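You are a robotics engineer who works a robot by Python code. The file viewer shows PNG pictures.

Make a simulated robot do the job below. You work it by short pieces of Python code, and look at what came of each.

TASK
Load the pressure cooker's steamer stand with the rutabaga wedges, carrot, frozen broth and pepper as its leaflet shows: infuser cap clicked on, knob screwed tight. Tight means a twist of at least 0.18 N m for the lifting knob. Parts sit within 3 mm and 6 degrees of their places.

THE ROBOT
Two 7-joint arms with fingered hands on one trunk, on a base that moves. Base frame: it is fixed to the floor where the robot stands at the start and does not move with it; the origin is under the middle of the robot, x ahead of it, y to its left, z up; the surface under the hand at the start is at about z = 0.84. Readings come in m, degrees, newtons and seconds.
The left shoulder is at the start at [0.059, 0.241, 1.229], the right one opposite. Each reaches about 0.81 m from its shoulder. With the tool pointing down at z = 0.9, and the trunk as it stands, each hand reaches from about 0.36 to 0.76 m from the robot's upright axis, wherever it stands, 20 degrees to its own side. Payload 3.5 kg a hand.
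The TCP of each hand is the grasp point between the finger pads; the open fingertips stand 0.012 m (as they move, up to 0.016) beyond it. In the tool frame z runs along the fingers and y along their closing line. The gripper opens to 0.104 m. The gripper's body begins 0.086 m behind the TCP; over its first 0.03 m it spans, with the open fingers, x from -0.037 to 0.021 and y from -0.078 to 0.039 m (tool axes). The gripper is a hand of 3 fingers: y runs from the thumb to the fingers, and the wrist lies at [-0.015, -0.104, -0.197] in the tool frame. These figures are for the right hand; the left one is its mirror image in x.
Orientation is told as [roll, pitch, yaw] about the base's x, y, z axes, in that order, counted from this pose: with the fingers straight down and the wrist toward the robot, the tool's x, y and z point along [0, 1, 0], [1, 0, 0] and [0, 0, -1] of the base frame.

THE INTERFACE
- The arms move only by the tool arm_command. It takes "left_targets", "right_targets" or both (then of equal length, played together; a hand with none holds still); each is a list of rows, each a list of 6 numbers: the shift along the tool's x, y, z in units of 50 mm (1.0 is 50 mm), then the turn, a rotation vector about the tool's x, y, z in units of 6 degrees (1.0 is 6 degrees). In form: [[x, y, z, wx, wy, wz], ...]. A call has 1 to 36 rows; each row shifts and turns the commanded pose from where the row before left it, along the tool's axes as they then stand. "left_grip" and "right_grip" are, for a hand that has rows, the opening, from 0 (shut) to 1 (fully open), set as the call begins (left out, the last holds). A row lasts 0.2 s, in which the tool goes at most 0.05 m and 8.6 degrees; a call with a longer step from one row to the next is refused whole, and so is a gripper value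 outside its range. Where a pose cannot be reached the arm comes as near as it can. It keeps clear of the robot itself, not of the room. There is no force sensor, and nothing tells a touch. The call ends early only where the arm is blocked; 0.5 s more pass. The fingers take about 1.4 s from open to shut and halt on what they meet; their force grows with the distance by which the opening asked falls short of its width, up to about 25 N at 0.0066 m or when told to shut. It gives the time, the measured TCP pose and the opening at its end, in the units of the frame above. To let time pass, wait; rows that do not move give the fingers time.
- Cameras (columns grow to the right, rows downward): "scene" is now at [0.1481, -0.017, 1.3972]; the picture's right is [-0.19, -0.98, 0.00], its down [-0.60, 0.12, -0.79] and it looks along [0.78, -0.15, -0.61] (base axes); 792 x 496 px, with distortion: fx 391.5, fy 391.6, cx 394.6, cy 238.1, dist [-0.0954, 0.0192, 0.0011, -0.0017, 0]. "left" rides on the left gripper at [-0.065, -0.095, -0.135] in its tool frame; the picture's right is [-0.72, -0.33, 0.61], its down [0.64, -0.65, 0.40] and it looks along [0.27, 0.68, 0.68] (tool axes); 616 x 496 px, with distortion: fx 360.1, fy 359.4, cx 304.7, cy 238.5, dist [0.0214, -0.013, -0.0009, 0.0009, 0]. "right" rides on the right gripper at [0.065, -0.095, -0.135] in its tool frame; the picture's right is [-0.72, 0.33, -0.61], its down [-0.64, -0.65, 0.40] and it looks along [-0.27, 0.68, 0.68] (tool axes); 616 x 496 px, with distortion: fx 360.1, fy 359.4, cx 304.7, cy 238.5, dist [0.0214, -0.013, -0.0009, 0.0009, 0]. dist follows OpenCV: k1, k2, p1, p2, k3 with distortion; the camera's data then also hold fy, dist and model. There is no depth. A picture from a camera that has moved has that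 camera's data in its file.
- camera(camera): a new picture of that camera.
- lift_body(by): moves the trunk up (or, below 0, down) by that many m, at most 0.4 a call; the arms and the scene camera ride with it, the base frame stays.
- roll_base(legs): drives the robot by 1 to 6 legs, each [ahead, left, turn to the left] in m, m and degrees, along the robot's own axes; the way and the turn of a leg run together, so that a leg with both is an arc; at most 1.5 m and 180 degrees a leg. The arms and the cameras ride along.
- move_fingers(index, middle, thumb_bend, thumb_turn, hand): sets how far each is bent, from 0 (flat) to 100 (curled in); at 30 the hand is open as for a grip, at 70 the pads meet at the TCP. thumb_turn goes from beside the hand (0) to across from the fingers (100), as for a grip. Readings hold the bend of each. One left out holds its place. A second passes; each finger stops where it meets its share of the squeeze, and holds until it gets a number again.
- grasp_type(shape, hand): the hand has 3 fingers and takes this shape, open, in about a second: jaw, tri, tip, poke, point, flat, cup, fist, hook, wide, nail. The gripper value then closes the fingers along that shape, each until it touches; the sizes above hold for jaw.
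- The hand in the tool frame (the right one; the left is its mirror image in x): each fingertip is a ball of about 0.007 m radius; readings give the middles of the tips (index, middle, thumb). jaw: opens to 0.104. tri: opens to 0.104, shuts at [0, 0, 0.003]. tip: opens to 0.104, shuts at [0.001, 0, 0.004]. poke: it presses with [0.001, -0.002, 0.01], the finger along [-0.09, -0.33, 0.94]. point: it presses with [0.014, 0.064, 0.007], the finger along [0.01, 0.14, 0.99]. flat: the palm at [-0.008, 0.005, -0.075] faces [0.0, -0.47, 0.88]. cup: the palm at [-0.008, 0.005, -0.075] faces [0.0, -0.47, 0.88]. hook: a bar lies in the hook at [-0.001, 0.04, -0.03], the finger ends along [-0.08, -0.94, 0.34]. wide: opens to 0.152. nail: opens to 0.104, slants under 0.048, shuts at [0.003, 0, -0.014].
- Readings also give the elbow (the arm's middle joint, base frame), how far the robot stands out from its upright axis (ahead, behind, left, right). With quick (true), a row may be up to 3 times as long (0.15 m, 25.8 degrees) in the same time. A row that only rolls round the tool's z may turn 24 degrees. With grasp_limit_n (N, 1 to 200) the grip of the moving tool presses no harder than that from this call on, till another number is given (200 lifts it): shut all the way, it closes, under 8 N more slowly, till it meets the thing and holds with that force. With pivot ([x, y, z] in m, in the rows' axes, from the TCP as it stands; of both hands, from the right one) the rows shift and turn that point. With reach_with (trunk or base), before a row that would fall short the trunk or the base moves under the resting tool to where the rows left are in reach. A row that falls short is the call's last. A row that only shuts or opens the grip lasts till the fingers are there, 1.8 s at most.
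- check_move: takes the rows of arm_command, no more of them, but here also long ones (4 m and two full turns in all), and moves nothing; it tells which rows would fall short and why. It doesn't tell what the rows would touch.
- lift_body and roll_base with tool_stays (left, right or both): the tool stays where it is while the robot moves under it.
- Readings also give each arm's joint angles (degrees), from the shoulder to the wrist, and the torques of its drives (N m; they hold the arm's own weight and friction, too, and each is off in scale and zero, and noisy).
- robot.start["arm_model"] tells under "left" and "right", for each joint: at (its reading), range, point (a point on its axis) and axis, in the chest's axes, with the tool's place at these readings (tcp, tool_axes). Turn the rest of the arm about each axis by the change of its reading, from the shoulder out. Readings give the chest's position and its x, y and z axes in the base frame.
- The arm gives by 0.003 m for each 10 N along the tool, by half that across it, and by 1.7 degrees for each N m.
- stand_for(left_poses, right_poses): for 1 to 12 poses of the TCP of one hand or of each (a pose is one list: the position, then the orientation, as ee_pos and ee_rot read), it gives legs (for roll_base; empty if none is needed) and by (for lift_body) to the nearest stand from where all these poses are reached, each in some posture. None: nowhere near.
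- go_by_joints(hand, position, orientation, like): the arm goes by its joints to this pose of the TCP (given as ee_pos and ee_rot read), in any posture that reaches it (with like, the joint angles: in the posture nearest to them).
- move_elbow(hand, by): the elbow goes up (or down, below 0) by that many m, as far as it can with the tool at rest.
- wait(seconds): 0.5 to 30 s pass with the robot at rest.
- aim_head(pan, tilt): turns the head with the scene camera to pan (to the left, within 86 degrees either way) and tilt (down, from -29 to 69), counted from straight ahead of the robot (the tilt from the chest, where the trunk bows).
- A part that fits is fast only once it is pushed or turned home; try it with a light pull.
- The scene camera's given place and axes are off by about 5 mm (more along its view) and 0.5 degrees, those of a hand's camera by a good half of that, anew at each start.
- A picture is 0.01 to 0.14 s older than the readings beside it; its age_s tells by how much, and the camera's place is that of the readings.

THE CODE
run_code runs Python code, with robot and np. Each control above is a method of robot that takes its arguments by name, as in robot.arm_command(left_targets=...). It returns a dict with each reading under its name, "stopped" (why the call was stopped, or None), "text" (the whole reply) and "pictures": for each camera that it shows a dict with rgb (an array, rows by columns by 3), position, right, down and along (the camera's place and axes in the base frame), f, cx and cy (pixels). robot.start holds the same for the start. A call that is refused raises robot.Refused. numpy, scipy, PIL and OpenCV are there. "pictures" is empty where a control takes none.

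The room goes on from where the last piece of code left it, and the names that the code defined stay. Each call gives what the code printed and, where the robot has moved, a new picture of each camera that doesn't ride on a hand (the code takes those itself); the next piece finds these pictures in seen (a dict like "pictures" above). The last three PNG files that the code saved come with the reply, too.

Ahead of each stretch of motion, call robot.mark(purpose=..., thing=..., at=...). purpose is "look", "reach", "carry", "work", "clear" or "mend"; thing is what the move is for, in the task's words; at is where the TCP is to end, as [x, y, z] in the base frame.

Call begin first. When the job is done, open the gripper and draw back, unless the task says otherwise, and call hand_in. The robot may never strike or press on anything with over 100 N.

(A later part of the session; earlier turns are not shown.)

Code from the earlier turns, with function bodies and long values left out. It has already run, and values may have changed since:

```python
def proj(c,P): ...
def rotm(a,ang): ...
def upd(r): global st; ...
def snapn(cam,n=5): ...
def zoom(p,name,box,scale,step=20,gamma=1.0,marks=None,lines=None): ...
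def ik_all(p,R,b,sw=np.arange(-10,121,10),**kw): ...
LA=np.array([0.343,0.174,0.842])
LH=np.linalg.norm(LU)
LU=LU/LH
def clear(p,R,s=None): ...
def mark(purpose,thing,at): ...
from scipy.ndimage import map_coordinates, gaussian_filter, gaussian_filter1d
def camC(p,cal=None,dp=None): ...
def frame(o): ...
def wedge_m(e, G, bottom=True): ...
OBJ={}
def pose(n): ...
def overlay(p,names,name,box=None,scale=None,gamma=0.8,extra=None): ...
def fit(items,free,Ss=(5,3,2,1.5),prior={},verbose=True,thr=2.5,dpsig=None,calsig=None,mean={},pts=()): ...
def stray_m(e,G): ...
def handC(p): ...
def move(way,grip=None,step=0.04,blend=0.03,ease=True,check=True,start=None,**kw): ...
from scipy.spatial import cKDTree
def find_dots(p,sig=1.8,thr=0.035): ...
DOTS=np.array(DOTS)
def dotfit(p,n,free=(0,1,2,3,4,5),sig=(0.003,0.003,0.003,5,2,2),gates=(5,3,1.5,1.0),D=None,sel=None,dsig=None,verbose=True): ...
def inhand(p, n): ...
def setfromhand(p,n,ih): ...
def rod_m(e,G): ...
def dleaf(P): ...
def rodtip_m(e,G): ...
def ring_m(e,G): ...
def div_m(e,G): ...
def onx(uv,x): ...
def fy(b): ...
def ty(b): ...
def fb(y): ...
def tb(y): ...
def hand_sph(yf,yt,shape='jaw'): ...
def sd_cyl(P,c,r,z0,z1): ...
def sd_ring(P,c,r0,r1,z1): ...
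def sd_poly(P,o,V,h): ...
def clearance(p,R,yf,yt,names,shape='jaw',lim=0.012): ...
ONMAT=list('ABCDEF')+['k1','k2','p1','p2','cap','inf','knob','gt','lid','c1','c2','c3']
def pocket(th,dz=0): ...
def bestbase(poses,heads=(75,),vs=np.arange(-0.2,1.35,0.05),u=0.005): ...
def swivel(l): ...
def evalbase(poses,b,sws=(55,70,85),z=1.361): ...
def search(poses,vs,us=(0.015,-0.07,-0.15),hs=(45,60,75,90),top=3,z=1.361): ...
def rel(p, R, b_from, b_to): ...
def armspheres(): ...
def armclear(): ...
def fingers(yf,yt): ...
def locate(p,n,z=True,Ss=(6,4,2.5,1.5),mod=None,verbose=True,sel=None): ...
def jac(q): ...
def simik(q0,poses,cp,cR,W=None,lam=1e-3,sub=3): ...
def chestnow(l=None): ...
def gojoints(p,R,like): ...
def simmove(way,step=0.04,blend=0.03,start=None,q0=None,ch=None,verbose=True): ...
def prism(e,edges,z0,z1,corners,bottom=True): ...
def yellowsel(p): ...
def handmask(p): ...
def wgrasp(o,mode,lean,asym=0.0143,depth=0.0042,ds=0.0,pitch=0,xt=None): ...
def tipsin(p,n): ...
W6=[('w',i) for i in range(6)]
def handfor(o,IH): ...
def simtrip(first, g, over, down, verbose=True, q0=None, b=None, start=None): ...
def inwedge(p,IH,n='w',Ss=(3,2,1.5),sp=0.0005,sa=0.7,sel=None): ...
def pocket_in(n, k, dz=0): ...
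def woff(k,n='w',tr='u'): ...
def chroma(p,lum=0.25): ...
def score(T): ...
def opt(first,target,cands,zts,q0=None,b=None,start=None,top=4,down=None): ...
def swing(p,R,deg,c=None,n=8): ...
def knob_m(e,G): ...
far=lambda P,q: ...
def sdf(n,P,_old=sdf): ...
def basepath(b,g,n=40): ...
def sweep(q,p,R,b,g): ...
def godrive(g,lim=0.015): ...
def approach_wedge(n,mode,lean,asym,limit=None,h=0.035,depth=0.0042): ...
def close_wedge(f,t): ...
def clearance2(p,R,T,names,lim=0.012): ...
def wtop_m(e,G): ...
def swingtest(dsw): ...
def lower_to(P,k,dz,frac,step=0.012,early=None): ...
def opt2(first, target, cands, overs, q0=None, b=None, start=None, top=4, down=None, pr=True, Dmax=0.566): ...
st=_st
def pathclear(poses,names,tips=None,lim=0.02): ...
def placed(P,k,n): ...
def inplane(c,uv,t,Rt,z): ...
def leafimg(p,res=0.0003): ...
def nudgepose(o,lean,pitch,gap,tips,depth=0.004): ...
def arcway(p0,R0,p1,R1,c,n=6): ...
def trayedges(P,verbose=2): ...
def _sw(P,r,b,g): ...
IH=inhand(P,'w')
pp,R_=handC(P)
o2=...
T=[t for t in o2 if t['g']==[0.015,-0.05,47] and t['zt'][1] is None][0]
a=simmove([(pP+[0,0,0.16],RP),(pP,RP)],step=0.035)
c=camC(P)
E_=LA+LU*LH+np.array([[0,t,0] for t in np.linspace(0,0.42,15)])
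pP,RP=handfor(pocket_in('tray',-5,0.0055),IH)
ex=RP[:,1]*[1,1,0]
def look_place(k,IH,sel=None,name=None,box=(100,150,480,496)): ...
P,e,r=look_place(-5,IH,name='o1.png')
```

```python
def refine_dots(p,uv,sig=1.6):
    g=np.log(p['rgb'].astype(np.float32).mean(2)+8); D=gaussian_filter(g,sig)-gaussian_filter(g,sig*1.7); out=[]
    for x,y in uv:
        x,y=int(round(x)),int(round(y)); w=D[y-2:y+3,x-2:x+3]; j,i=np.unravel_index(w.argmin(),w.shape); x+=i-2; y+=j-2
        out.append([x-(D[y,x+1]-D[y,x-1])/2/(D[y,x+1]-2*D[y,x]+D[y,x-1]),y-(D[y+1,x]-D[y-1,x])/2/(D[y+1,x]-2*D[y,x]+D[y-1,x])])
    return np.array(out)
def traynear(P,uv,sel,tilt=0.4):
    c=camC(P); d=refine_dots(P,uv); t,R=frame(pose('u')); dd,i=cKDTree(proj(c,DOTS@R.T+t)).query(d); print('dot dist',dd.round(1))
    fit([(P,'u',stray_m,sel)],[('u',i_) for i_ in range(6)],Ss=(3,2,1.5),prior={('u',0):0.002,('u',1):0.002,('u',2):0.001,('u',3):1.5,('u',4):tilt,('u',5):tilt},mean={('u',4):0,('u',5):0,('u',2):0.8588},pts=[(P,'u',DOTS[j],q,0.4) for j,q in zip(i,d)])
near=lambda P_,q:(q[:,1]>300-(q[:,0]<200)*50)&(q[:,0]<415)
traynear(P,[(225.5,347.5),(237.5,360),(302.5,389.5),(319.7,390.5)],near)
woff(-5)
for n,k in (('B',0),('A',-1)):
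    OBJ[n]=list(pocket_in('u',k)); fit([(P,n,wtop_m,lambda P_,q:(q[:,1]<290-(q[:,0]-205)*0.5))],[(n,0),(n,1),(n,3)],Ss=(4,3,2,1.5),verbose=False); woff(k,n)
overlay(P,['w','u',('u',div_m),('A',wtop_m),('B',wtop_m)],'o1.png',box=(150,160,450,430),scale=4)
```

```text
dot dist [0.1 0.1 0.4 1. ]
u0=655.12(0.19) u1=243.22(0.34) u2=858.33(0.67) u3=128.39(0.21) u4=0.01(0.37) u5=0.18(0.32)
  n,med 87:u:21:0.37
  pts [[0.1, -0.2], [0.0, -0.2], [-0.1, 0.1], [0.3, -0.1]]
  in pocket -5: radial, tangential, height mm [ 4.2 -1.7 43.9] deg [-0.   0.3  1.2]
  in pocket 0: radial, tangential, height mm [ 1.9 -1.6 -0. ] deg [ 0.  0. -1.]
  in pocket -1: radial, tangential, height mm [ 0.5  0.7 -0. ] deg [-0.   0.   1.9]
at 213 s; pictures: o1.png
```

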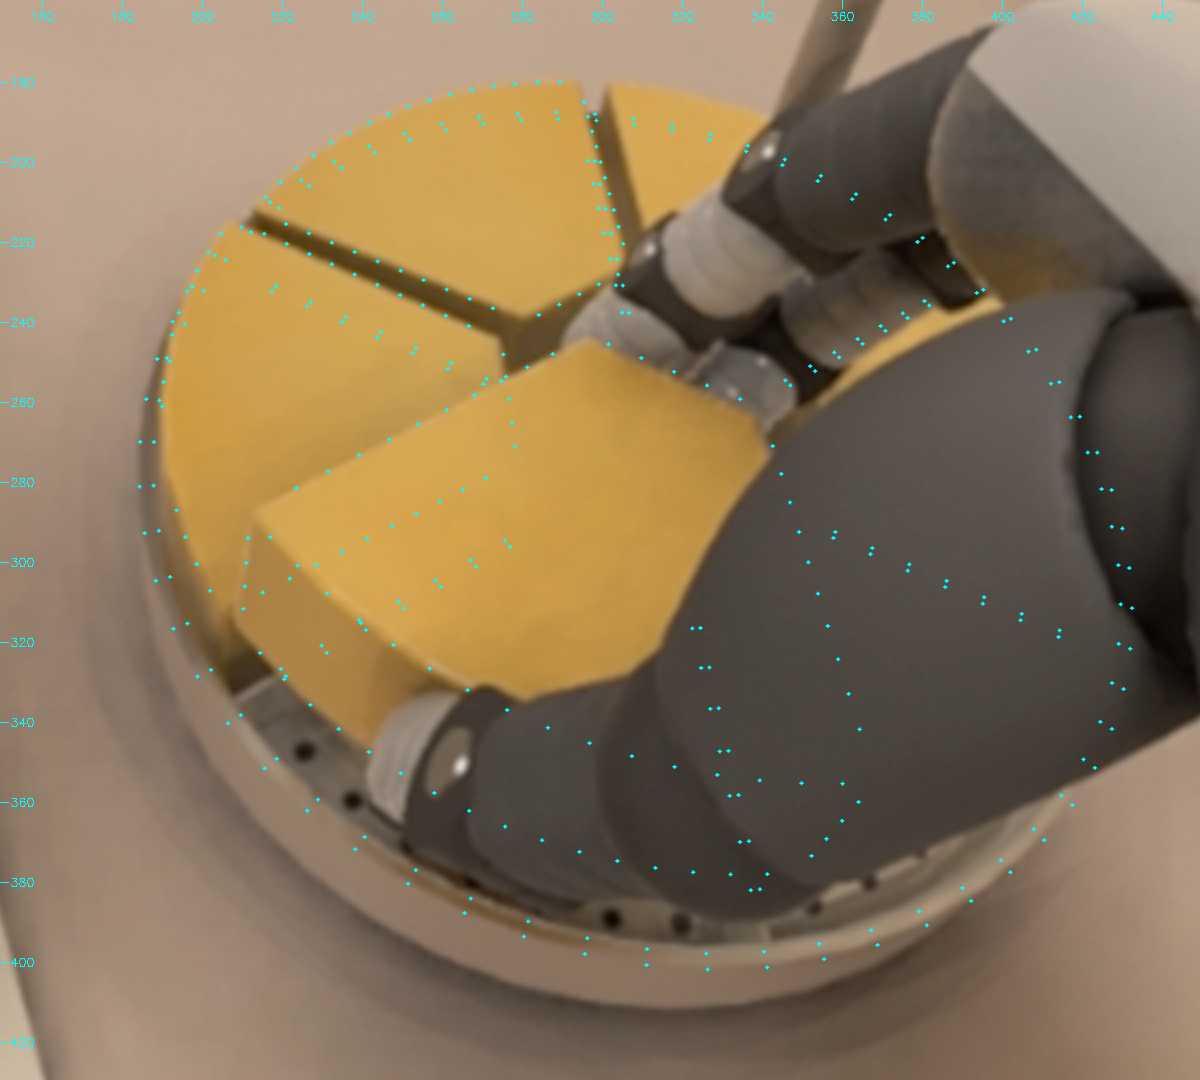

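```python
IH=inhand(P,'w')
lower_to(P,-5,0.021,0.85,early=0.008)
def auto_dots(P,zone,excl=None):
    # holes predicted in a zone of the picture that really show dark
    c=camC(P); t,R=frame(pose('u')); q=proj(c,DOTS@R.T+t); g=np.log(P['rgb'].astype(np.float32).mean(2)+8); D=gaussian_filter(g,1.6)-gaussian_filter(g,2.7)
    Pm=dict(P); Pm['mask']=np.zeros(g.shape,np.uint8); d=find_dots(Pm,1.6,0.05); dd,i=cKDTree(q).query(d); k=(dd<4)&zone(d); return d[k]
P=snapn('right',2); d=auto_dots(P,lambda d:d[:,1]>300); print(d.round(1))
setfromhand(P,'w',IH)
overlay(P,['w','u',('u',div_m)],'o1.png',box=(150,160,450,430),scale=4)
```

```text
shift [  3.5   1.5 -22.9] [-0.2  0.2 -1.2]
rows 3 err mm [0.1 0.8 3.1] (reading [-0.5  0.9  2. ] ) deg [-0.34 -0.28  0.01] gap 0.0505 elbow [ 0.459 -0.158  1.201] q [48.4, 43.8, -68.9, 62.3, 77.2, -23.5, 26.2]
[[211.4 323.2]
 [222.5 337.1]
 [236.  350.2]]
at 214 s; pictures: scene, o1.png
```

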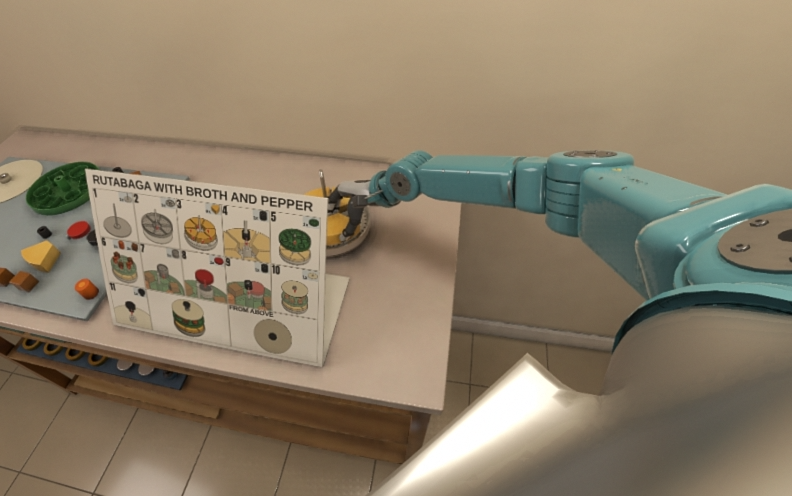

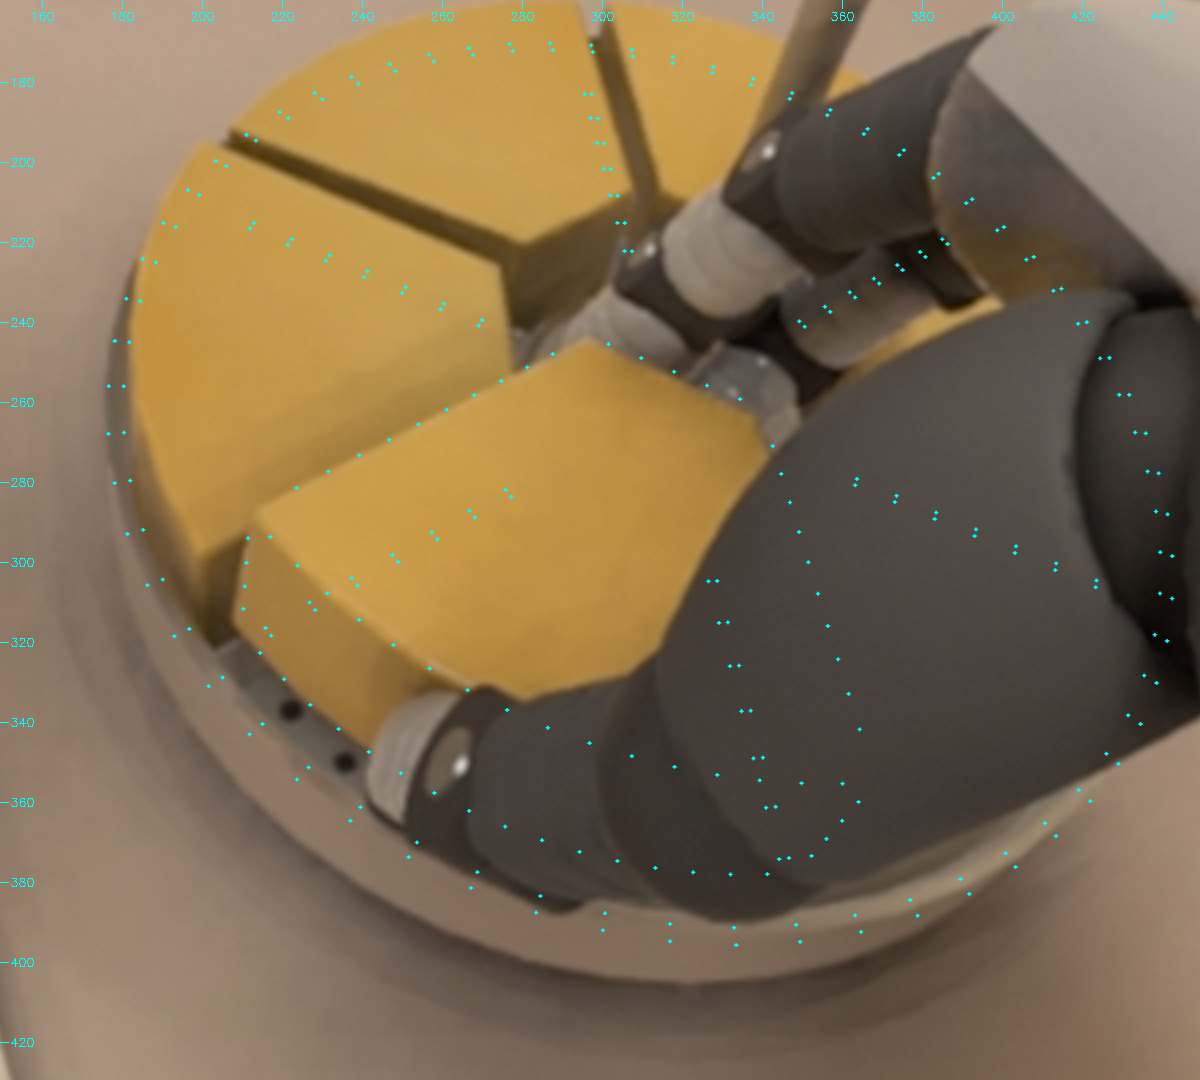

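```python
OFF={0:(1.9,-1.6,-1.0),-1:(0.5,0.7,1.0),-2:(0.3,0.4,-0.6),-3:(-0.7,0.1,0.0)}
def seated_m(ks):
    def m(e,G):
        out=[]
        for k in ks:
            a=np.radians(32.25+60*k); Rz=rotm([0,0,1],a); o=OFF[k]; t=Rz@np.array([0.0565+o[0]*1e-3,o[1]*1e-3,0.003]); R=rotm([0,0,1],a+np.radians(o[2]))
            for P_,T_,v in wtop_m(R.T@(e-t),G): out.append((P_@R.T+t,T_@R.T,v))
        return out
    return m
def traynear(P,uv,items,tilt=0.3,verbose=True):
    c=camC(P); d=refine_dots(P,uv) if len(uv) else np.zeros((0,2)); t,R=frame(pose('u')); dd,i=cKDTree(proj(c,DOTS@R.T+t)).query(d); print('dot dist',dd.round(1))
    fit([(P,'u',m,s) for m,s in items],[('u',i_) for i_ in range(6)],Ss=(4,3,2,1.5),prior={('u',0):0.002,('u',1):0.002,('u',2):0.001,('u',3):0.7,('u',4):tilt,('u',5):tilt},mean={('u',4):0,('u',5):0,('u',2):0.8588},pts=[(P,'u',DOTS[j],q,0.4) for j,q in zip(i,d)],verbose=verbose)
far=lambda P_,q:(q[:,1]<284-(q[:,0]-205)*0.5)
traynear(P,[(222.5,337),(236,350)],[(seated_m([0,-1]),far)])
fit([(P,'w',wedge_m)],W6,Ss=(3,2,1.5),prior={('w',0):0.0005,('w',1):0.0005,('w',2):0.0003,('w',3):1,('w',4):0.5,('w',5):0.5},verbose=2)
woff(-5)
overlay(P,['w','u',('u',div_m),('u',seated_m([0,-1]))],'o1.png',box=(150,140,450,410),scale=4)
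```

```text
dot dist [1.8 1.7]
u0=655.23(0.17) u1=243.57(0.27) u2=860.15(0.36) u3=128.30(0.11) u4=-0.11(0.21) u5=0.03(0.21)
  n,med 88:u:66:0.22
  pts [[0.1, -0.3], [0.1, -0.3]]
w0=611.80(0.19) w1=206.86(0.22) w2=885.58(0.28) w3=-139.41(0.41) w4=-0.26(0.45) w5=-0.09(0.32)
  in pocket -5: radial, tangential, height mm [ 0.4 -0.3 22.3] deg [ 0.2 -0.   0. ]
at 214 s; pictures: o1.png
```

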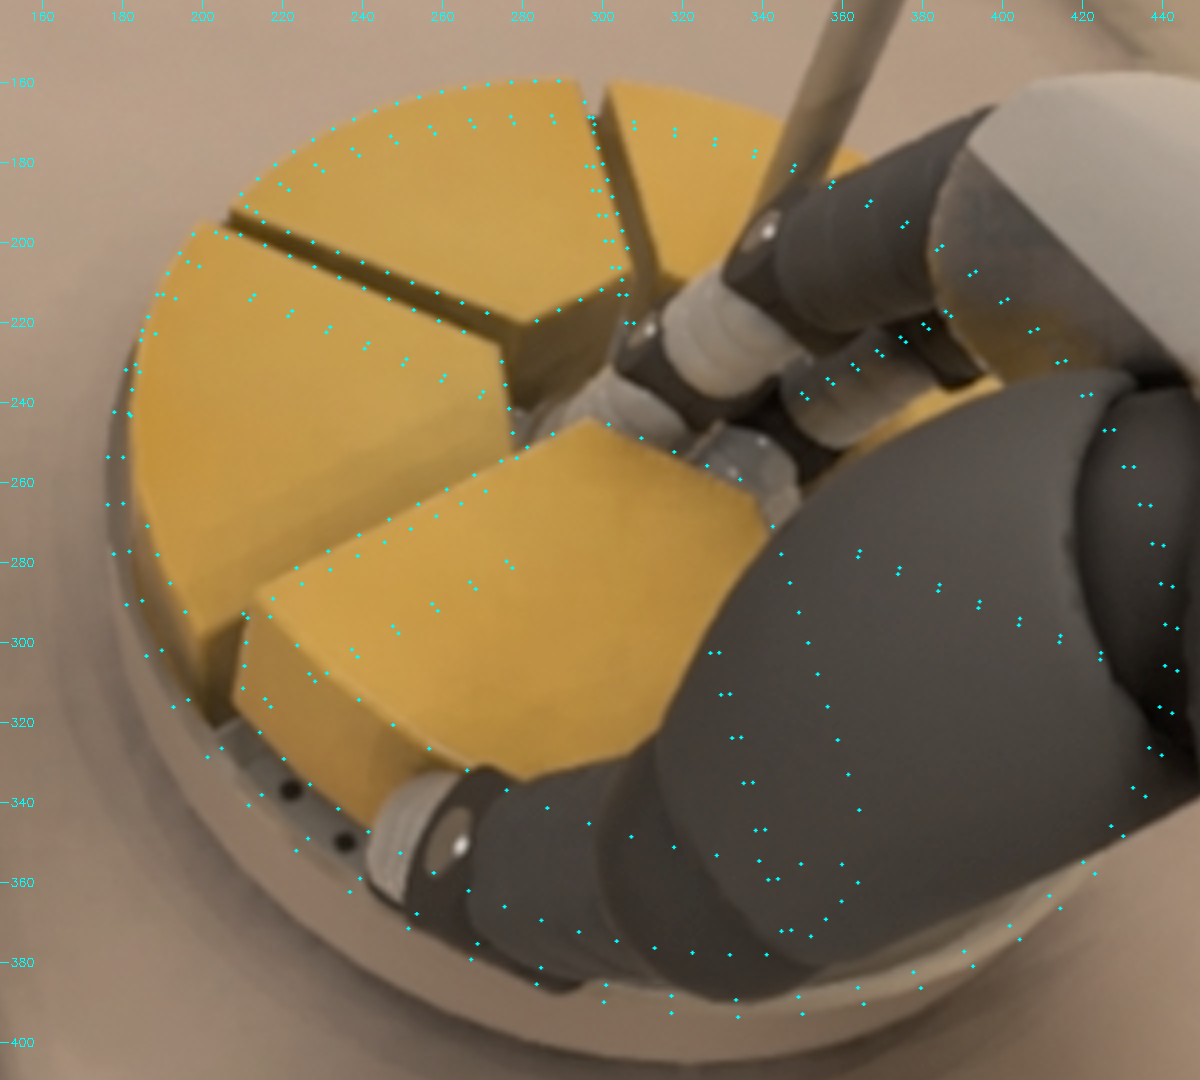

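```python
IH=inhand(P,'w')
lower_to(P,-5,0.005,0.5,step=0.006)
P=snapn('right',2); setfromhand(P,'w',IH)
traynear(P,[],[(seated_m([0,-1]),far),(stray_m,lambda P_,q:(q[:,1]>230)&(q[:,0]<235))])
fit([(P,'w',wedge_m)],W6,Ss=(3,2,1.5),prior={('w',0):0.0005,('w',1):0.0005,('w',2):0.0003,('w',3):1,('w',4):0.5,('w',5):0.5},verbose=2)
print((inhand(P,'w')[0]-IH[0])*1000); woff(-5)
overlay(P,['w','u',('u',div_m),('u',seated_m([0,-1]))],'o1.png',box=(150,130,450,400),scale=4)
pp,R_=handC(P); _t=OBJ['tray']; OBJ['tray']=list(pose('u')); print(clearance2(pp,R_,st['right_fingertips'],['hub','rod','rim','ring'])); OBJ['tray']=_t
```

```text
shift [  0.3  -0.1 -17.3] [ 0.1  0.1 -0. ]
rows 4 err mm [ 1.5  1.6 -1.7] (reading [ 0.9  1.1 -1.4] ) deg [ 0.2   0.19 -0.28] gap 0.0505 elbow [ 0.45  -0.144  1.189] q [47.1, 41.0, -67.7, 57.0, 82.5, -22.2, 18.8]
dot dist []
u0=656.02(0.16) u1=245.83(0.31) u2=858.65(0.38) u3=127.86(0.13) u4=-0.63(0.18) u5=0.12(0.19)
  n,med 89:u:80:0.25 89:u:18:0.20
w0=612.46(0.20) w1=208.22(0.23) w2=866.40(0.28) w3=-139.42(0.44) w4=0.05(0.44) w5=0.31(0.34)
[ 0.3103 -0.9743  0.3159]
  in pocket -5: radial, tangential, height mm [1.1 0.8 4.2] deg [-0.6  0.3  0.5]
[(2.6, 'middle', 'ring'), (3.2, 'index', 'hub'), (4.5, 'thumb', 'rim'), (7.5, 'middle', 'hub'), (8.7, 'index', 'rod'), (10.1, 'index', 'ring')]
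at 215 s; pictures: scene, o1.png
```

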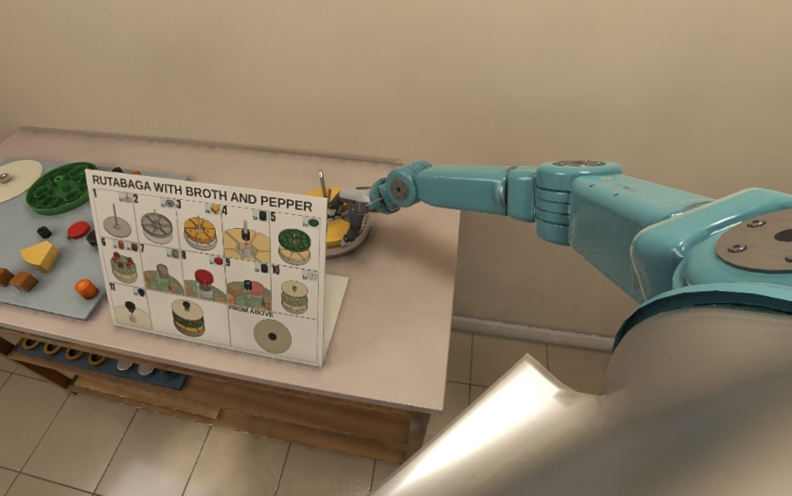

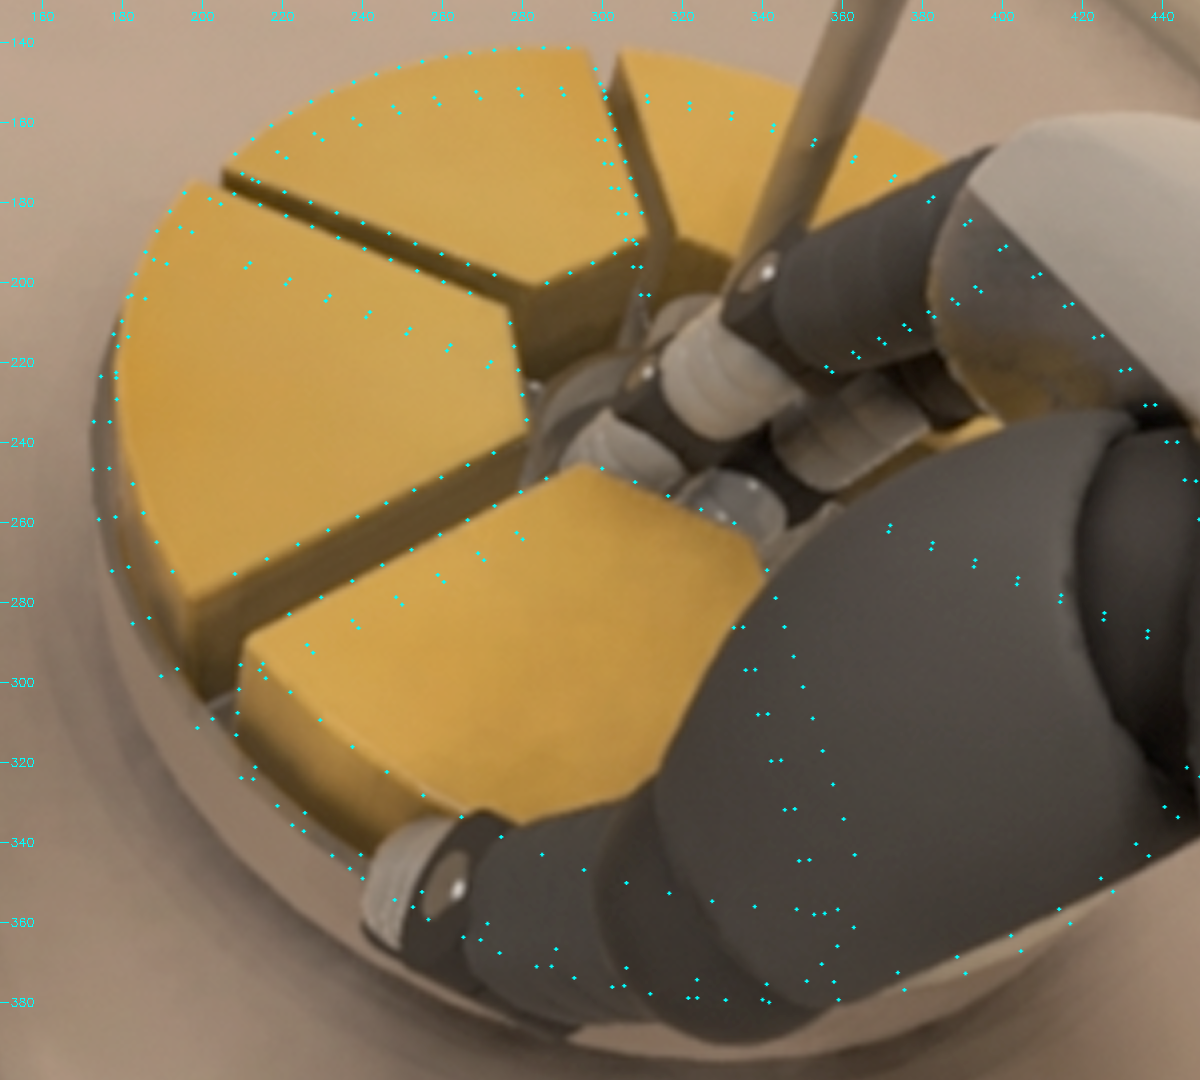

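```python
print(st['right_bend'],st['right_fingertips'])
mark('clear','rutabaga wedge',pp)
upd(robot.move_fingers(index=40,middle=39.5,thumb_bend=54,hand='right')); print(st['right_bend'],st['right_fingertips'])
P=snapn('right',3)
traynear(P,[],[(seated_m([0,-1]),far),(stray_m,lambda P_,q:(q[:,1]>230)&(q[:,0]<235))])
placed(P,-5,'D'); tipsin(P,'D')
overlay(P,[('D',wtop_m),'u',('u',div_m),('u',seated_m([0,-1]))],'o1.png',box=(150,130,450,400),scale=4)
```

```text
[43.0, 42.0, 60.0, 99.0] [[0.0071, 0.0422, 0.0039], [-0.0094, 0.0433, 0.0036], [0.0035, -0.0244, 0.0035]]
[40.0, 36.0, 45.0, 99.0] [[0.0073, 0.0448, 0.0039], [-0.0098, 0.0511, 0.0052], [0.0025, -0.0317, 0.0048]]
dot dist []
u0=656.46(0.16) u1=246.16(0.31) u2=859.13(0.38) u3=128.86(0.13) u4=-0.25(0.18) u5=-0.19(0.19)
  n,med 90:u:80:0.21 90:u:17:0.31
  in pocket -5: radial, tangential, height mm [ 1.8 -1.   0. ] deg [ 0.  -0.  -0.4]
  tips in part frame [[-36.2, -5.3, 27.3], [-42.0, 9.6, 18.4], [40.4, -3.0, 25.3]]
at 216 s; pictures: scene, o1.png
```

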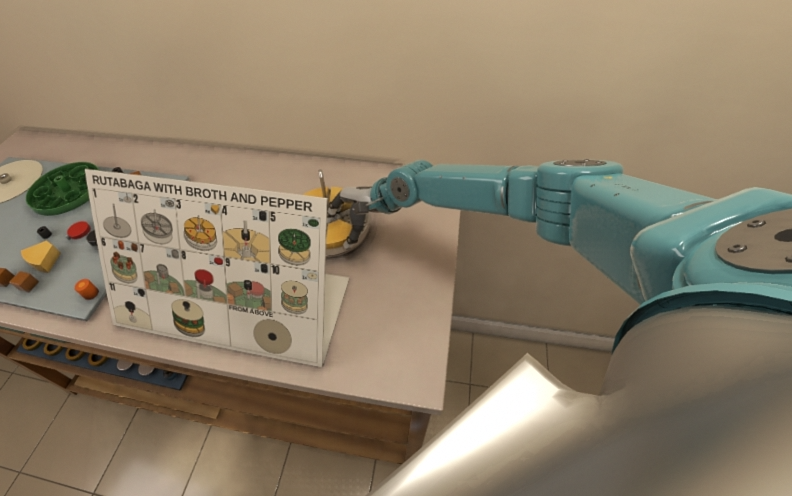

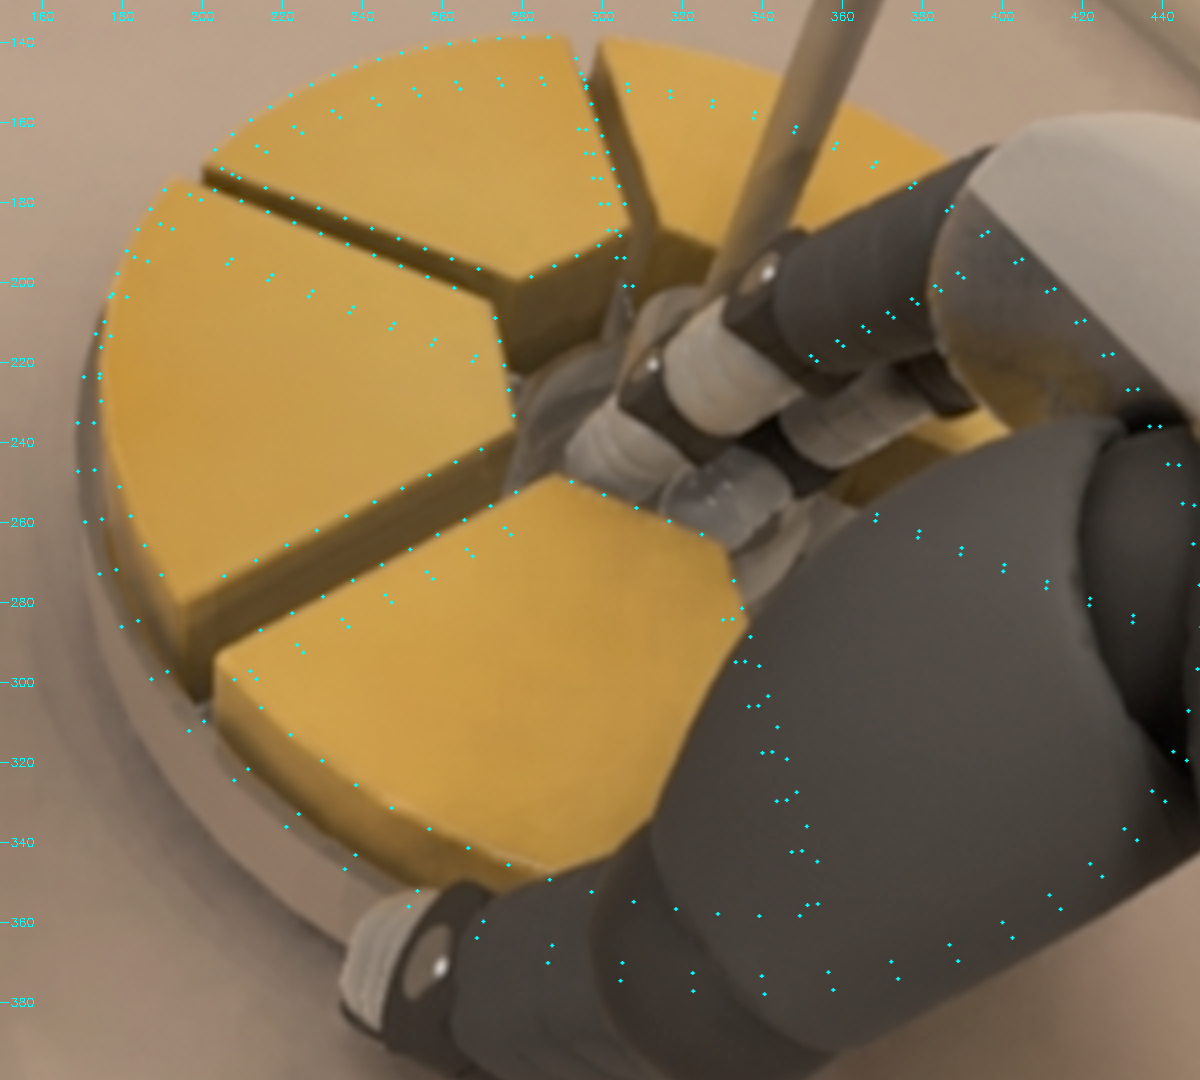

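```python
mark('mend','rutabaga wedge',pp)
upd(robot.move_fingers(thumb_bend=59,hand='right')); print(st['right_bend'],st['right_fingertips'])
P=snapn('right',3)
traynear(P,[],[(seated_m([0,-1]),far),(stray_m,lambda P_,q:(q[:,1]>230)&(q[:,0]<235))],verbose=2)
placed(P,-5,'D'); tipsin(P,'D')
overlay(P,[('D',wtop_m),'u',('u',div_m),('u',seated_m([0,-1]))],'o1.png',box=(150,130,450,400),scale=4)
```

```text
[40.0, 36.0, 49.0, 99.0] [[0.0077, 0.046, 0.0031], [-0.009, 0.0507, 0.008], [0.0028, -0.0217, 0.003]]
dot dist []
u0=656.42(0.17) u1=246.15(0.31) u2=859.19(0.38) u3=128.55(0.13) u4=-0.18(0.18) u5=-0.15(0.19)
  in pocket -5: radial, tangential, height mm [-1.7 -0.6  0. ] deg [0.  0.  0.1]
  tips in part frame [[-33.8, -5.2, 28.1], [-38.1, 7.6, 16.2], [34.0, -2.5, 26.9]]
at 218 s; pictures: scene, o1.png
```

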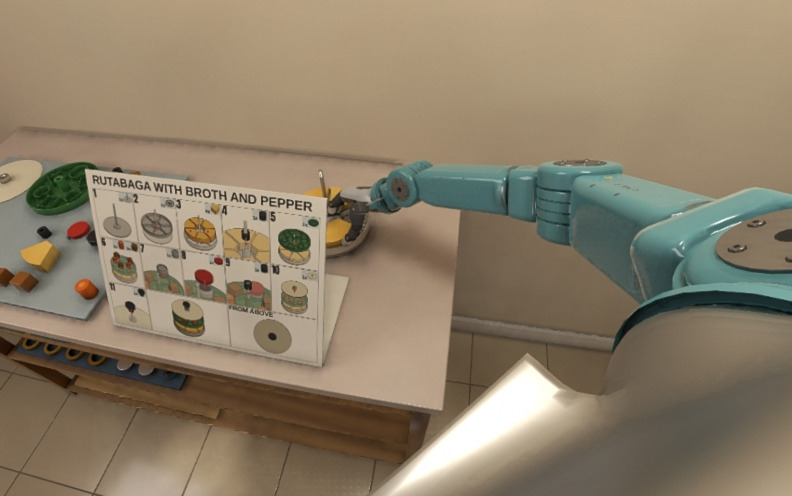

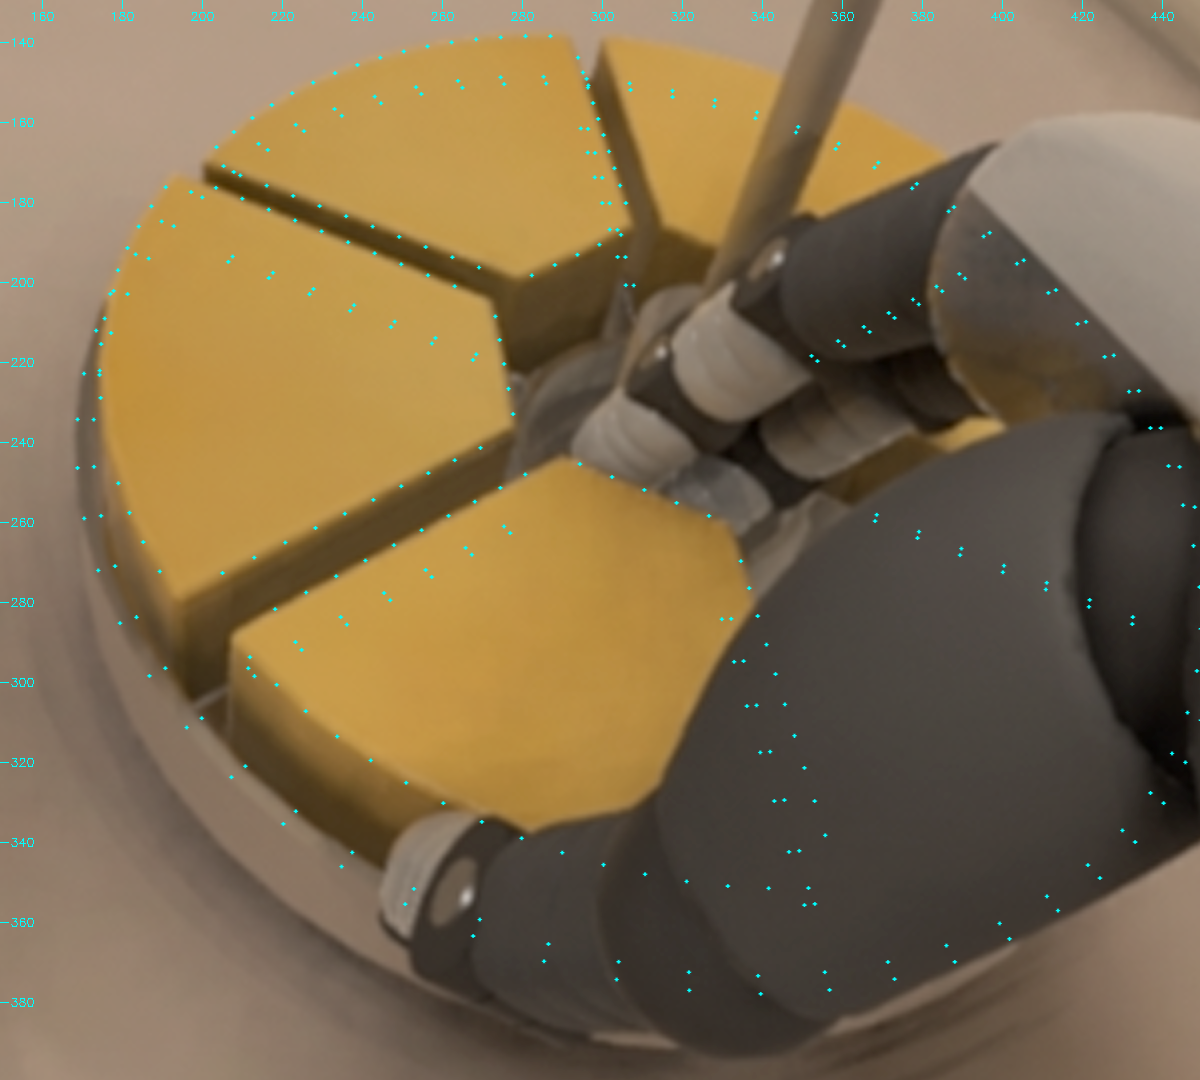

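```python
mark('clear','rutabaga wedge',pp)
upd(robot.move_fingers(thumb_bend=52,hand='right')); print(st['right_bend'],st['right_fingertips'])
P=snapn('right',3)
traynear(P,[],[(seated_m([0,-1]),far),(stray_m,lambda P_,q:(q[:,1]>230)&(q[:,0]<235))],verbose=2)
placed(P,-5,'D'); tipsin(P,'D')
overlay(P,[('D',wtop_m),'u',('u',div_m),('u',seated_m([0,-1]))],'o1.png',box=(150,130,450,400),scale=4)
```

```text
[40.0, 36.0, 47.0, 99.0] [[0.0077, 0.0462, 0.0041], [-0.0088, 0.05, 0.0075], [0.0011, -0.0316, 0.0038]]
dot dist []
u0=656.38(0.17) u1=246.22(0.31) u2=859.12(0.39) u3=128.59(0.13) u4=-0.19(0.18) u5=-0.18(0.19)
  in pocket -5: radial, tangential, height mm [-0.1 -0.6  0. ] deg [0. 0. 1.]
  tips in part frame [[-35.8, -4.8, 27.1], [-38.9, 8.6, 16.7], [42.2, -2.1, 25.4]]
at 219 s; pictures: scene, o1.png
```

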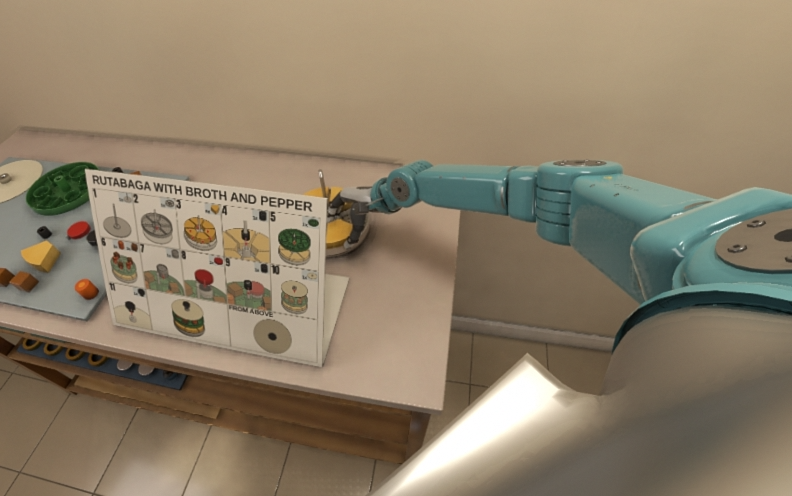

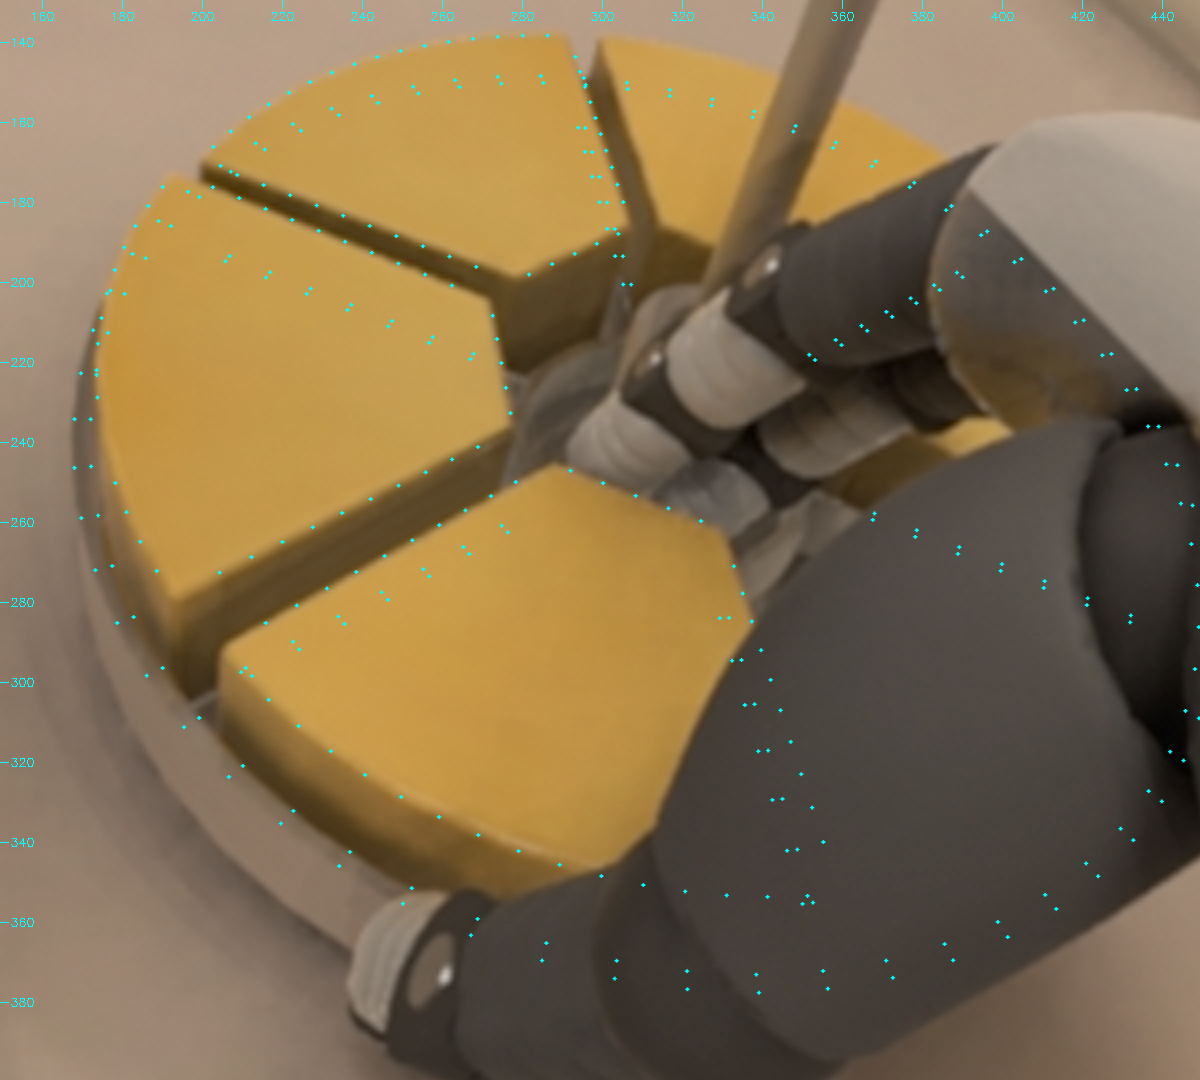

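```python
ONMAT.remove('D'); OFF[-5]=(-0.1,-0.6,0.7); PD3=P
OBJ['tray']=[0.6560,0.2460,0.8588,128.6,0,0]
for n,k in (('B',0),('A',-1),('F',-2),('C',-3),('D',-5)): OBJ[n]=list(pocket_in('tray',k))
for asym,pitch,dz in ((0.0145,0,0.004),(0.011,0,0.005),(0.0,0,0.005),(0,-4,0.006),(0,-7,0.007),(0,-10,0.0095)):
  for lean in (-8,0,6):
    o=pocket_in('tray',-4,dz); p_,R2_,yf,yt=wgrasp(o,'F',lean,asym=asym,pitch=pitch,depth=0.0035,xt=-0.0028)
    print(asym,pitch,lean,clearance(p_,R2_,yf+0.002,yt-0.002,['hub','rod','rim','ring','C','D'],lim=0.008),clear(p_,R2_)[1])
```

```text
0.0145 0 -8 [(3.2, 'index', 'D'), (4.0, 'middle', 'C'), (4.1, 'middle', 'hub'), (4.8, 'index', 'hub'), (5.4, 'thumb', 'rim')] 0.167
0.0145 0 0 [(3.8, 'index', 'D'), (3.8, 'middle', 'C'), (4.4, 'middle', 'hub'), (4.5, 'index', 'hub'), (6.1, 'thumb', 'rim')] 0.139
0.0145 0 6 [(3.5, 'middle', 'C'), (3.9, 'index', 'D'), (4.2, 'index', 'hub'), (4.7, 'middle', 'hub'), (6.5, 'thumb', 'rim')] 0.119
0.011 0 -8 [(3.5, 'middle', 'hub'), (3.6, 'index', 'D'), (4.1, 'index', 'hub'), (4.1, 'middle', 'C'), (6.3, 'thumb', 'rim')] 0.167
0.011 0 0 [(3.8, 'index', 'hub'), (3.8, 'middle', 'hub'), (3.9, 'index', 'D'), (4.0, 'middle', 'C'), (7.0, 'thumb', 'rim')] 0.14
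0.011 0 6 [(3.6, 'index', 'hub'), (3.8, 'middle', 'C'), (4.0, 'index', 'D'), (4.0, 'middle', 'hub'), (7.4, 'thumb', 'rim')] 0.119
0.0 0 -8 [(-0.2, 'middle', 'rod'), (0.8, 'middle', 'hub'), (1.0, 'index', 'hub'), (4.0, 'index', 'D'), (4.1, 'middle', 'C'), (6.3, 'index', 'rod'), (6.3, 'thumb', 'rim')] 0.169
0.0 0 0 [(1.0, 'index', 'hub'), (1.0, 'middle', 'hub'), (2.6, 'index', 'rod'), (2.6, 'middle', 'rod'), (3.9, 'index', 'D'), (4.0, 'middle', 'C'), (7.0, 'thumb', 'rim')] 0.142
0.0 0 6 [(0.4, 'index', 'rod'), (0.9, 'index', 'hub'), (1.1, 'middle', 'hub'), (4.0, 'index', 'D'), (4.0, 'middle', 'C'), (5.3, 'middle', 'rod'), (7.4, 'thumb', 'rim')] 0.121
0 -4 -8 [(2.1, 'index', 'hub'), (2.1, 'middle', 'hub'), (2.5, 'middle', 'rod'), (2.6, 'thumb', 'rim'), (4.1, 'index', 'D'), (4.2, 'middle', 'C'), (7.5, 'index', 'rod')] 0.167
0 -4 0 [(2.5, 'index', 'hub'), (2.5, 'middle', 'hub'), (4.2, 'index', 'D'), (4.3, 'middle', 'C'), (4.3, 'thumb', 'rim'), (4.8, 'index', 'rod'), (4.8, 'middle', 'rod')] 0.139
0 -4 6 [(2.1, 'middle', 'hub'), (2.2, 'index', 'hub'), (3.0, 'index', 'rod'), (3.8, 'thumb', 'rim'), (4.1, 'middle', 'C'), (4.2, 'index', 'D'), (7.2, 'middle', 'rod')] 0.119
0 -7 -8 [(0.0, 'thumb', 'rim'), (2.9, 'index', 'hub'), (3.0, 'middle', 'hub'), (4.1, 'index', 'D'), (4.5, 'middle', 'C'), (4.7, 'middle', 'rod')] 0.165
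0 -7 0 [(1.7, 'thumb', 'rim'), (3.3, 'index', 'hub'), (3.3, 'middle', 'hub'), (4.5, 'index', 'D'), (4.5, 'middle', 'C'), (6.7, 'index', 'rod'), (6.7, 'middle', 'rod')] 0.137
0 -7 6 [(1.2, 'thumb', 'rim'), (3.0, 'middle', 'hub'), (3.1, 'index', 'hub'), (4.2, 'middle', 'C'), (4.4, 'index', 'D'), (5.1, 'index', 'rod')] 0.117
0 -10 -8 [(-1.1, 'thumb', 'rim'), (4.0, 'index', 'hub'), (4.5, 'middle', 'hub'), (4.7, 'index', 'D'), (5.5, 'middle', 'C'), (7.0, 'middle', 'rod')] 0.163
0 -10 0 [(0.6, 'thumb', 'rim'), (4.6, 'index', 'hub'), (4.6, 'middle', 'hub'), (5.5, 'index', 'D'), (5.5, 'middle', 'C')] 0.136
0 -10 6 [(0.1, 'thumb', 'rim'), (4.1, 'middle', 'hub'), (4.5, 'index', 'hub'), (4.9, 'middle', 'C'), (5.4, 'index', 'D'), (7.3, 'index', 'rod')] 0.115
at 219 s; pictures: none, as the robot has not moved
```

```python
pp,R_=handC(PD3); ex=R_[:,1]*[1,1,0]
first=[(pp+[0,0,0.022],R_),(pp+[0,0,0.05]-0.006*ex,R_),(pp+[0,0,0.17]-0.008*ex,R_)]
GE=dict(mode='F',lean=0,asym=0.0,pitch=-5,depth=0.0035,xt=-0.0015)
pW,RW,yf,yt=wgrasp(pose('E'),**GE)
print(clearance(pW,RW,yf+0.006,yt-0.006,[n for n in ONMAT if n!='E']+['mat'],lim=0.02))
HELD=[0.03]
oE=opt2(first,(pW,RW),[(u,v,h) for u in(-0.1,-0.17,-0.24) for v in(0.85,0.95,1.05) for h in(15,30,45)],[(1.18,None,0),(1.18,-10,10,0.08,0),(1.2,0,10,0.12,0)],start=(pp,R_),top=6)
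T=oE[0]
pP,RP,_,_=wgrasp(pocket_in('tray',-4,0.006),**GE); print(pP)
o2=opt2([(pW+[0,0,0.10],RW)],(pP,RP),[(u,v,h) for u in(0.015,) for v in(-0.05,0.05,0.15,0.25) for h in(45,60,75)],[(1.18,None,0),(1.18,70,10)],q0=T['q'],b=np.array(T['g']),start=(pW,RW),down=[(pP+[0,0,0.16],RP),(pP,RP)],top=6)
```

```text
[(9.9, 'thumb', 'c2'), (12.2, 'thumb', 'mat'), (15.8, 'thumb', 'c1'), (18.8, 'index', 'mat'), (18.8, 'middle', 'mat')]
0.67 g [-0.24  0.85 45.  ] over (1.18, -10, 10, 0.08, 0) m 36 leaf 0.025 wall 0.067 rod 0.144 err 0.0000 q2 69 dq 10 q [ 47.  50. -77.  70.  23. -65. 109.]
0.67 g [-0.24  0.95 30.  ] over (1.18, -10, 10, 0.08, 0) m 43 leaf 0.025 wall 0.070 rod 0.145 err 0.0000 q2 59 dq 10 q [ 52.  42. -79.  61.  22. -56.  97.]
0.67 g [-0.24  0.95 45.  ] over (1.18, -10, 10, 0.08, 0) m 45 leaf 0.025 wall 0.062 rod 0.141 err 0.0000 q2 84 dq 10 q [ 41.  65. -78.  79.  22. -57. 113.]
0.65 g [-0.17  0.95 30.  ] over (1.18, -10, 10, 0.08, 0) m 34 leaf 0.025 wall 0.136 rod 0.139 err 0.0000 q2 65 dq 10 q [ 47.  49. -80.  82.  16. -68. 107.]
0.65 g [-0.17  1.05 15.  ] over (1.18, -10, 10, 0.08, 0) m 45 leaf 0.025 wall 0.137 rod 0.139 err 0.0000 q2 57 dq 10 q [ 51.  41. -80.  71.  17. -55.  93.]
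0.65 g [-0.24  1.05 30.  ] over (1.18, -10, 10, 0.08, 0) m 49 leaf 0.025 wall 0.039 rod 0.143 err 0.0000 q2 69 dq 10 q [ 46.  54. -77.  66.  22. -48.  95.]
[0.6646 0.1898 0.894 ]
0.81 g [ 0.015  0.05  60.   ] over (1.18, 70, 10) m 22 leaf 0.045 wall 0.138 rod 0.139 err 0.0000 q2 89 dq 13 q [ 41.  61. -68.  49. 142. -44. -92.]
0.70 g [ 0.015  0.05  60.   ] over (1.18, None, 0) m 20 leaf 0.045 wall 0.138 rod 0.139 err 0.0000 q2 89 dq 15 q [ 42.  61. -70.  49. 143. -44. -93.]
-0.69 g [ 0.015 -0.05  75.   ] over (1.18, None, 0) m 0 leaf 0.043 wall 0.138 rod 0.140 err 0.0000 q2 98 dq 18 q [ 38.  70. -77.  51. 164. -37. -98.]
-0.69 g [ 0.015 -0.05  75.   ] over (1.18, 70, 10) m 0 leaf 0.043 wall 0.138 rod 0.140 err 0.0000 q2 99 dq 17 q [ 37.  70. -76.  51. 163. -37. -98.]
-0.83 g [ 0.015  0.15  60.   ] over (1.18, None, 0) m 0 leaf 0.043 wall 0.138 rod 0.140 err 0.0000 q2 102 dq 20 q [  35.   73.  -77.   56.  164.  -45. -110.]
-0.85 g [ 0.015  0.15  60.   ] over (1.18, 70, 10) m 0 leaf 0.043 wall 0.138 rod 0.140 err 0.0001 q2 104 dq 17 q [  34.   73.  -76.   56.  163.  -45. -109.]
at 219 s; pictures: none, as the robot has not moved
```

```python
for lean in (0,-6):
  pP,RP,_,_=wgrasp(pocket_in('tray',-4,0.006),**{**GE,'lean':lean})
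  for g in [(0.015,-0.1,60),(0.015,0.0,60),(0.015,0.05,60),(0.015,-0.1,75),(0.015,0.0,75),(0.015,0.1,50)]:
    so=[s for s in ik_all(pP,RP,np.array(g),sw=(20,40,60,80),z=1.356) if s['q'][5]<0]
    print(lean,g,'D %.3f'%so[0]['D'] if so else None,[(int(s['s']),s['q'].round().astype(int).tolist(),float(clear(pP,RP,s)[0])) for s in so][1:3])
```

```text
0 (0.015, -0.1, 60) None []
0 (0.015, 0.0, 60) D 0.561 [(40, [31, 39, -4, 43, 79, -66, -80], 0.119), (60, [33, 45, -24, 43, 97, -58, -80], 0.119)]
0 (0.015, 0.05, 60) D 0.549 [(40, [21, 40, 6, 51, 78, -70, -81], 0.119), (60, [21, 49, -13, 51, 95, -61, -80], 0.119)]
0 (0.015, -0.1, 75) D 0.561 [(40, [23, 43, 8, 43, 78, -62, -76], 0.119), (60, [23, 50, -11, 43, 96, -55, -76], 0.119)]
0 (0.015, 0.0, 75) D 0.533 [(40, [1, 41, 30, 59, 77, -70, -78], 0.119), (60, [-4, 50, 16, 59, 93, -60, -77], 0.119)]
0 (0.015, 0.1, 50) D 0.563 [(40, [33, 37, -7, 42, 79, -71, -87], 0.119), (60, [36, 44, -27, 42, 98, -63, -86], 0.119)]
-6 (0.015, -0.1, 60) None []
-6 (0.015, 0.0, 60) D 0.544 [(40, [23, 38, 0, 54, 75, -61, -78], 0.115), (60, [25, 47, -19, 54, 92, -52, -76], 0.115)]
-6 (0.015, 0.05, 60) D 0.531 [(40, [14, 39, 10, 60, 75, -65, -80], 0.115), (60, [14, 49, -7, 60, 91, -55, -78], 0.115)]
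-6 (0.015, -0.1, 75) D 0.544 [(40, [15, 41, 12, 54, 73, -58, -73], 0.115), (60, [15, 50, -5, 54, 90, -49, -71], 0.115)]
-6 (0.015, 0.0, 75) D 0.516 [(40, [-3, 38, 33, 67, 74, -66, -77], 0.115), (60, [-10, 48, 20, 67, 89, -54, -75], 0.115)]
-6 (0.015, 0.1, 50) D 0.545 [(40, [25, 37, -2, 53, 77, -66, -85], 0.115), (60, [28, 46, -22, 53, 94, -57, -84], 0.115)]
at 219 s; pictures: none, as the robot has not moved
```

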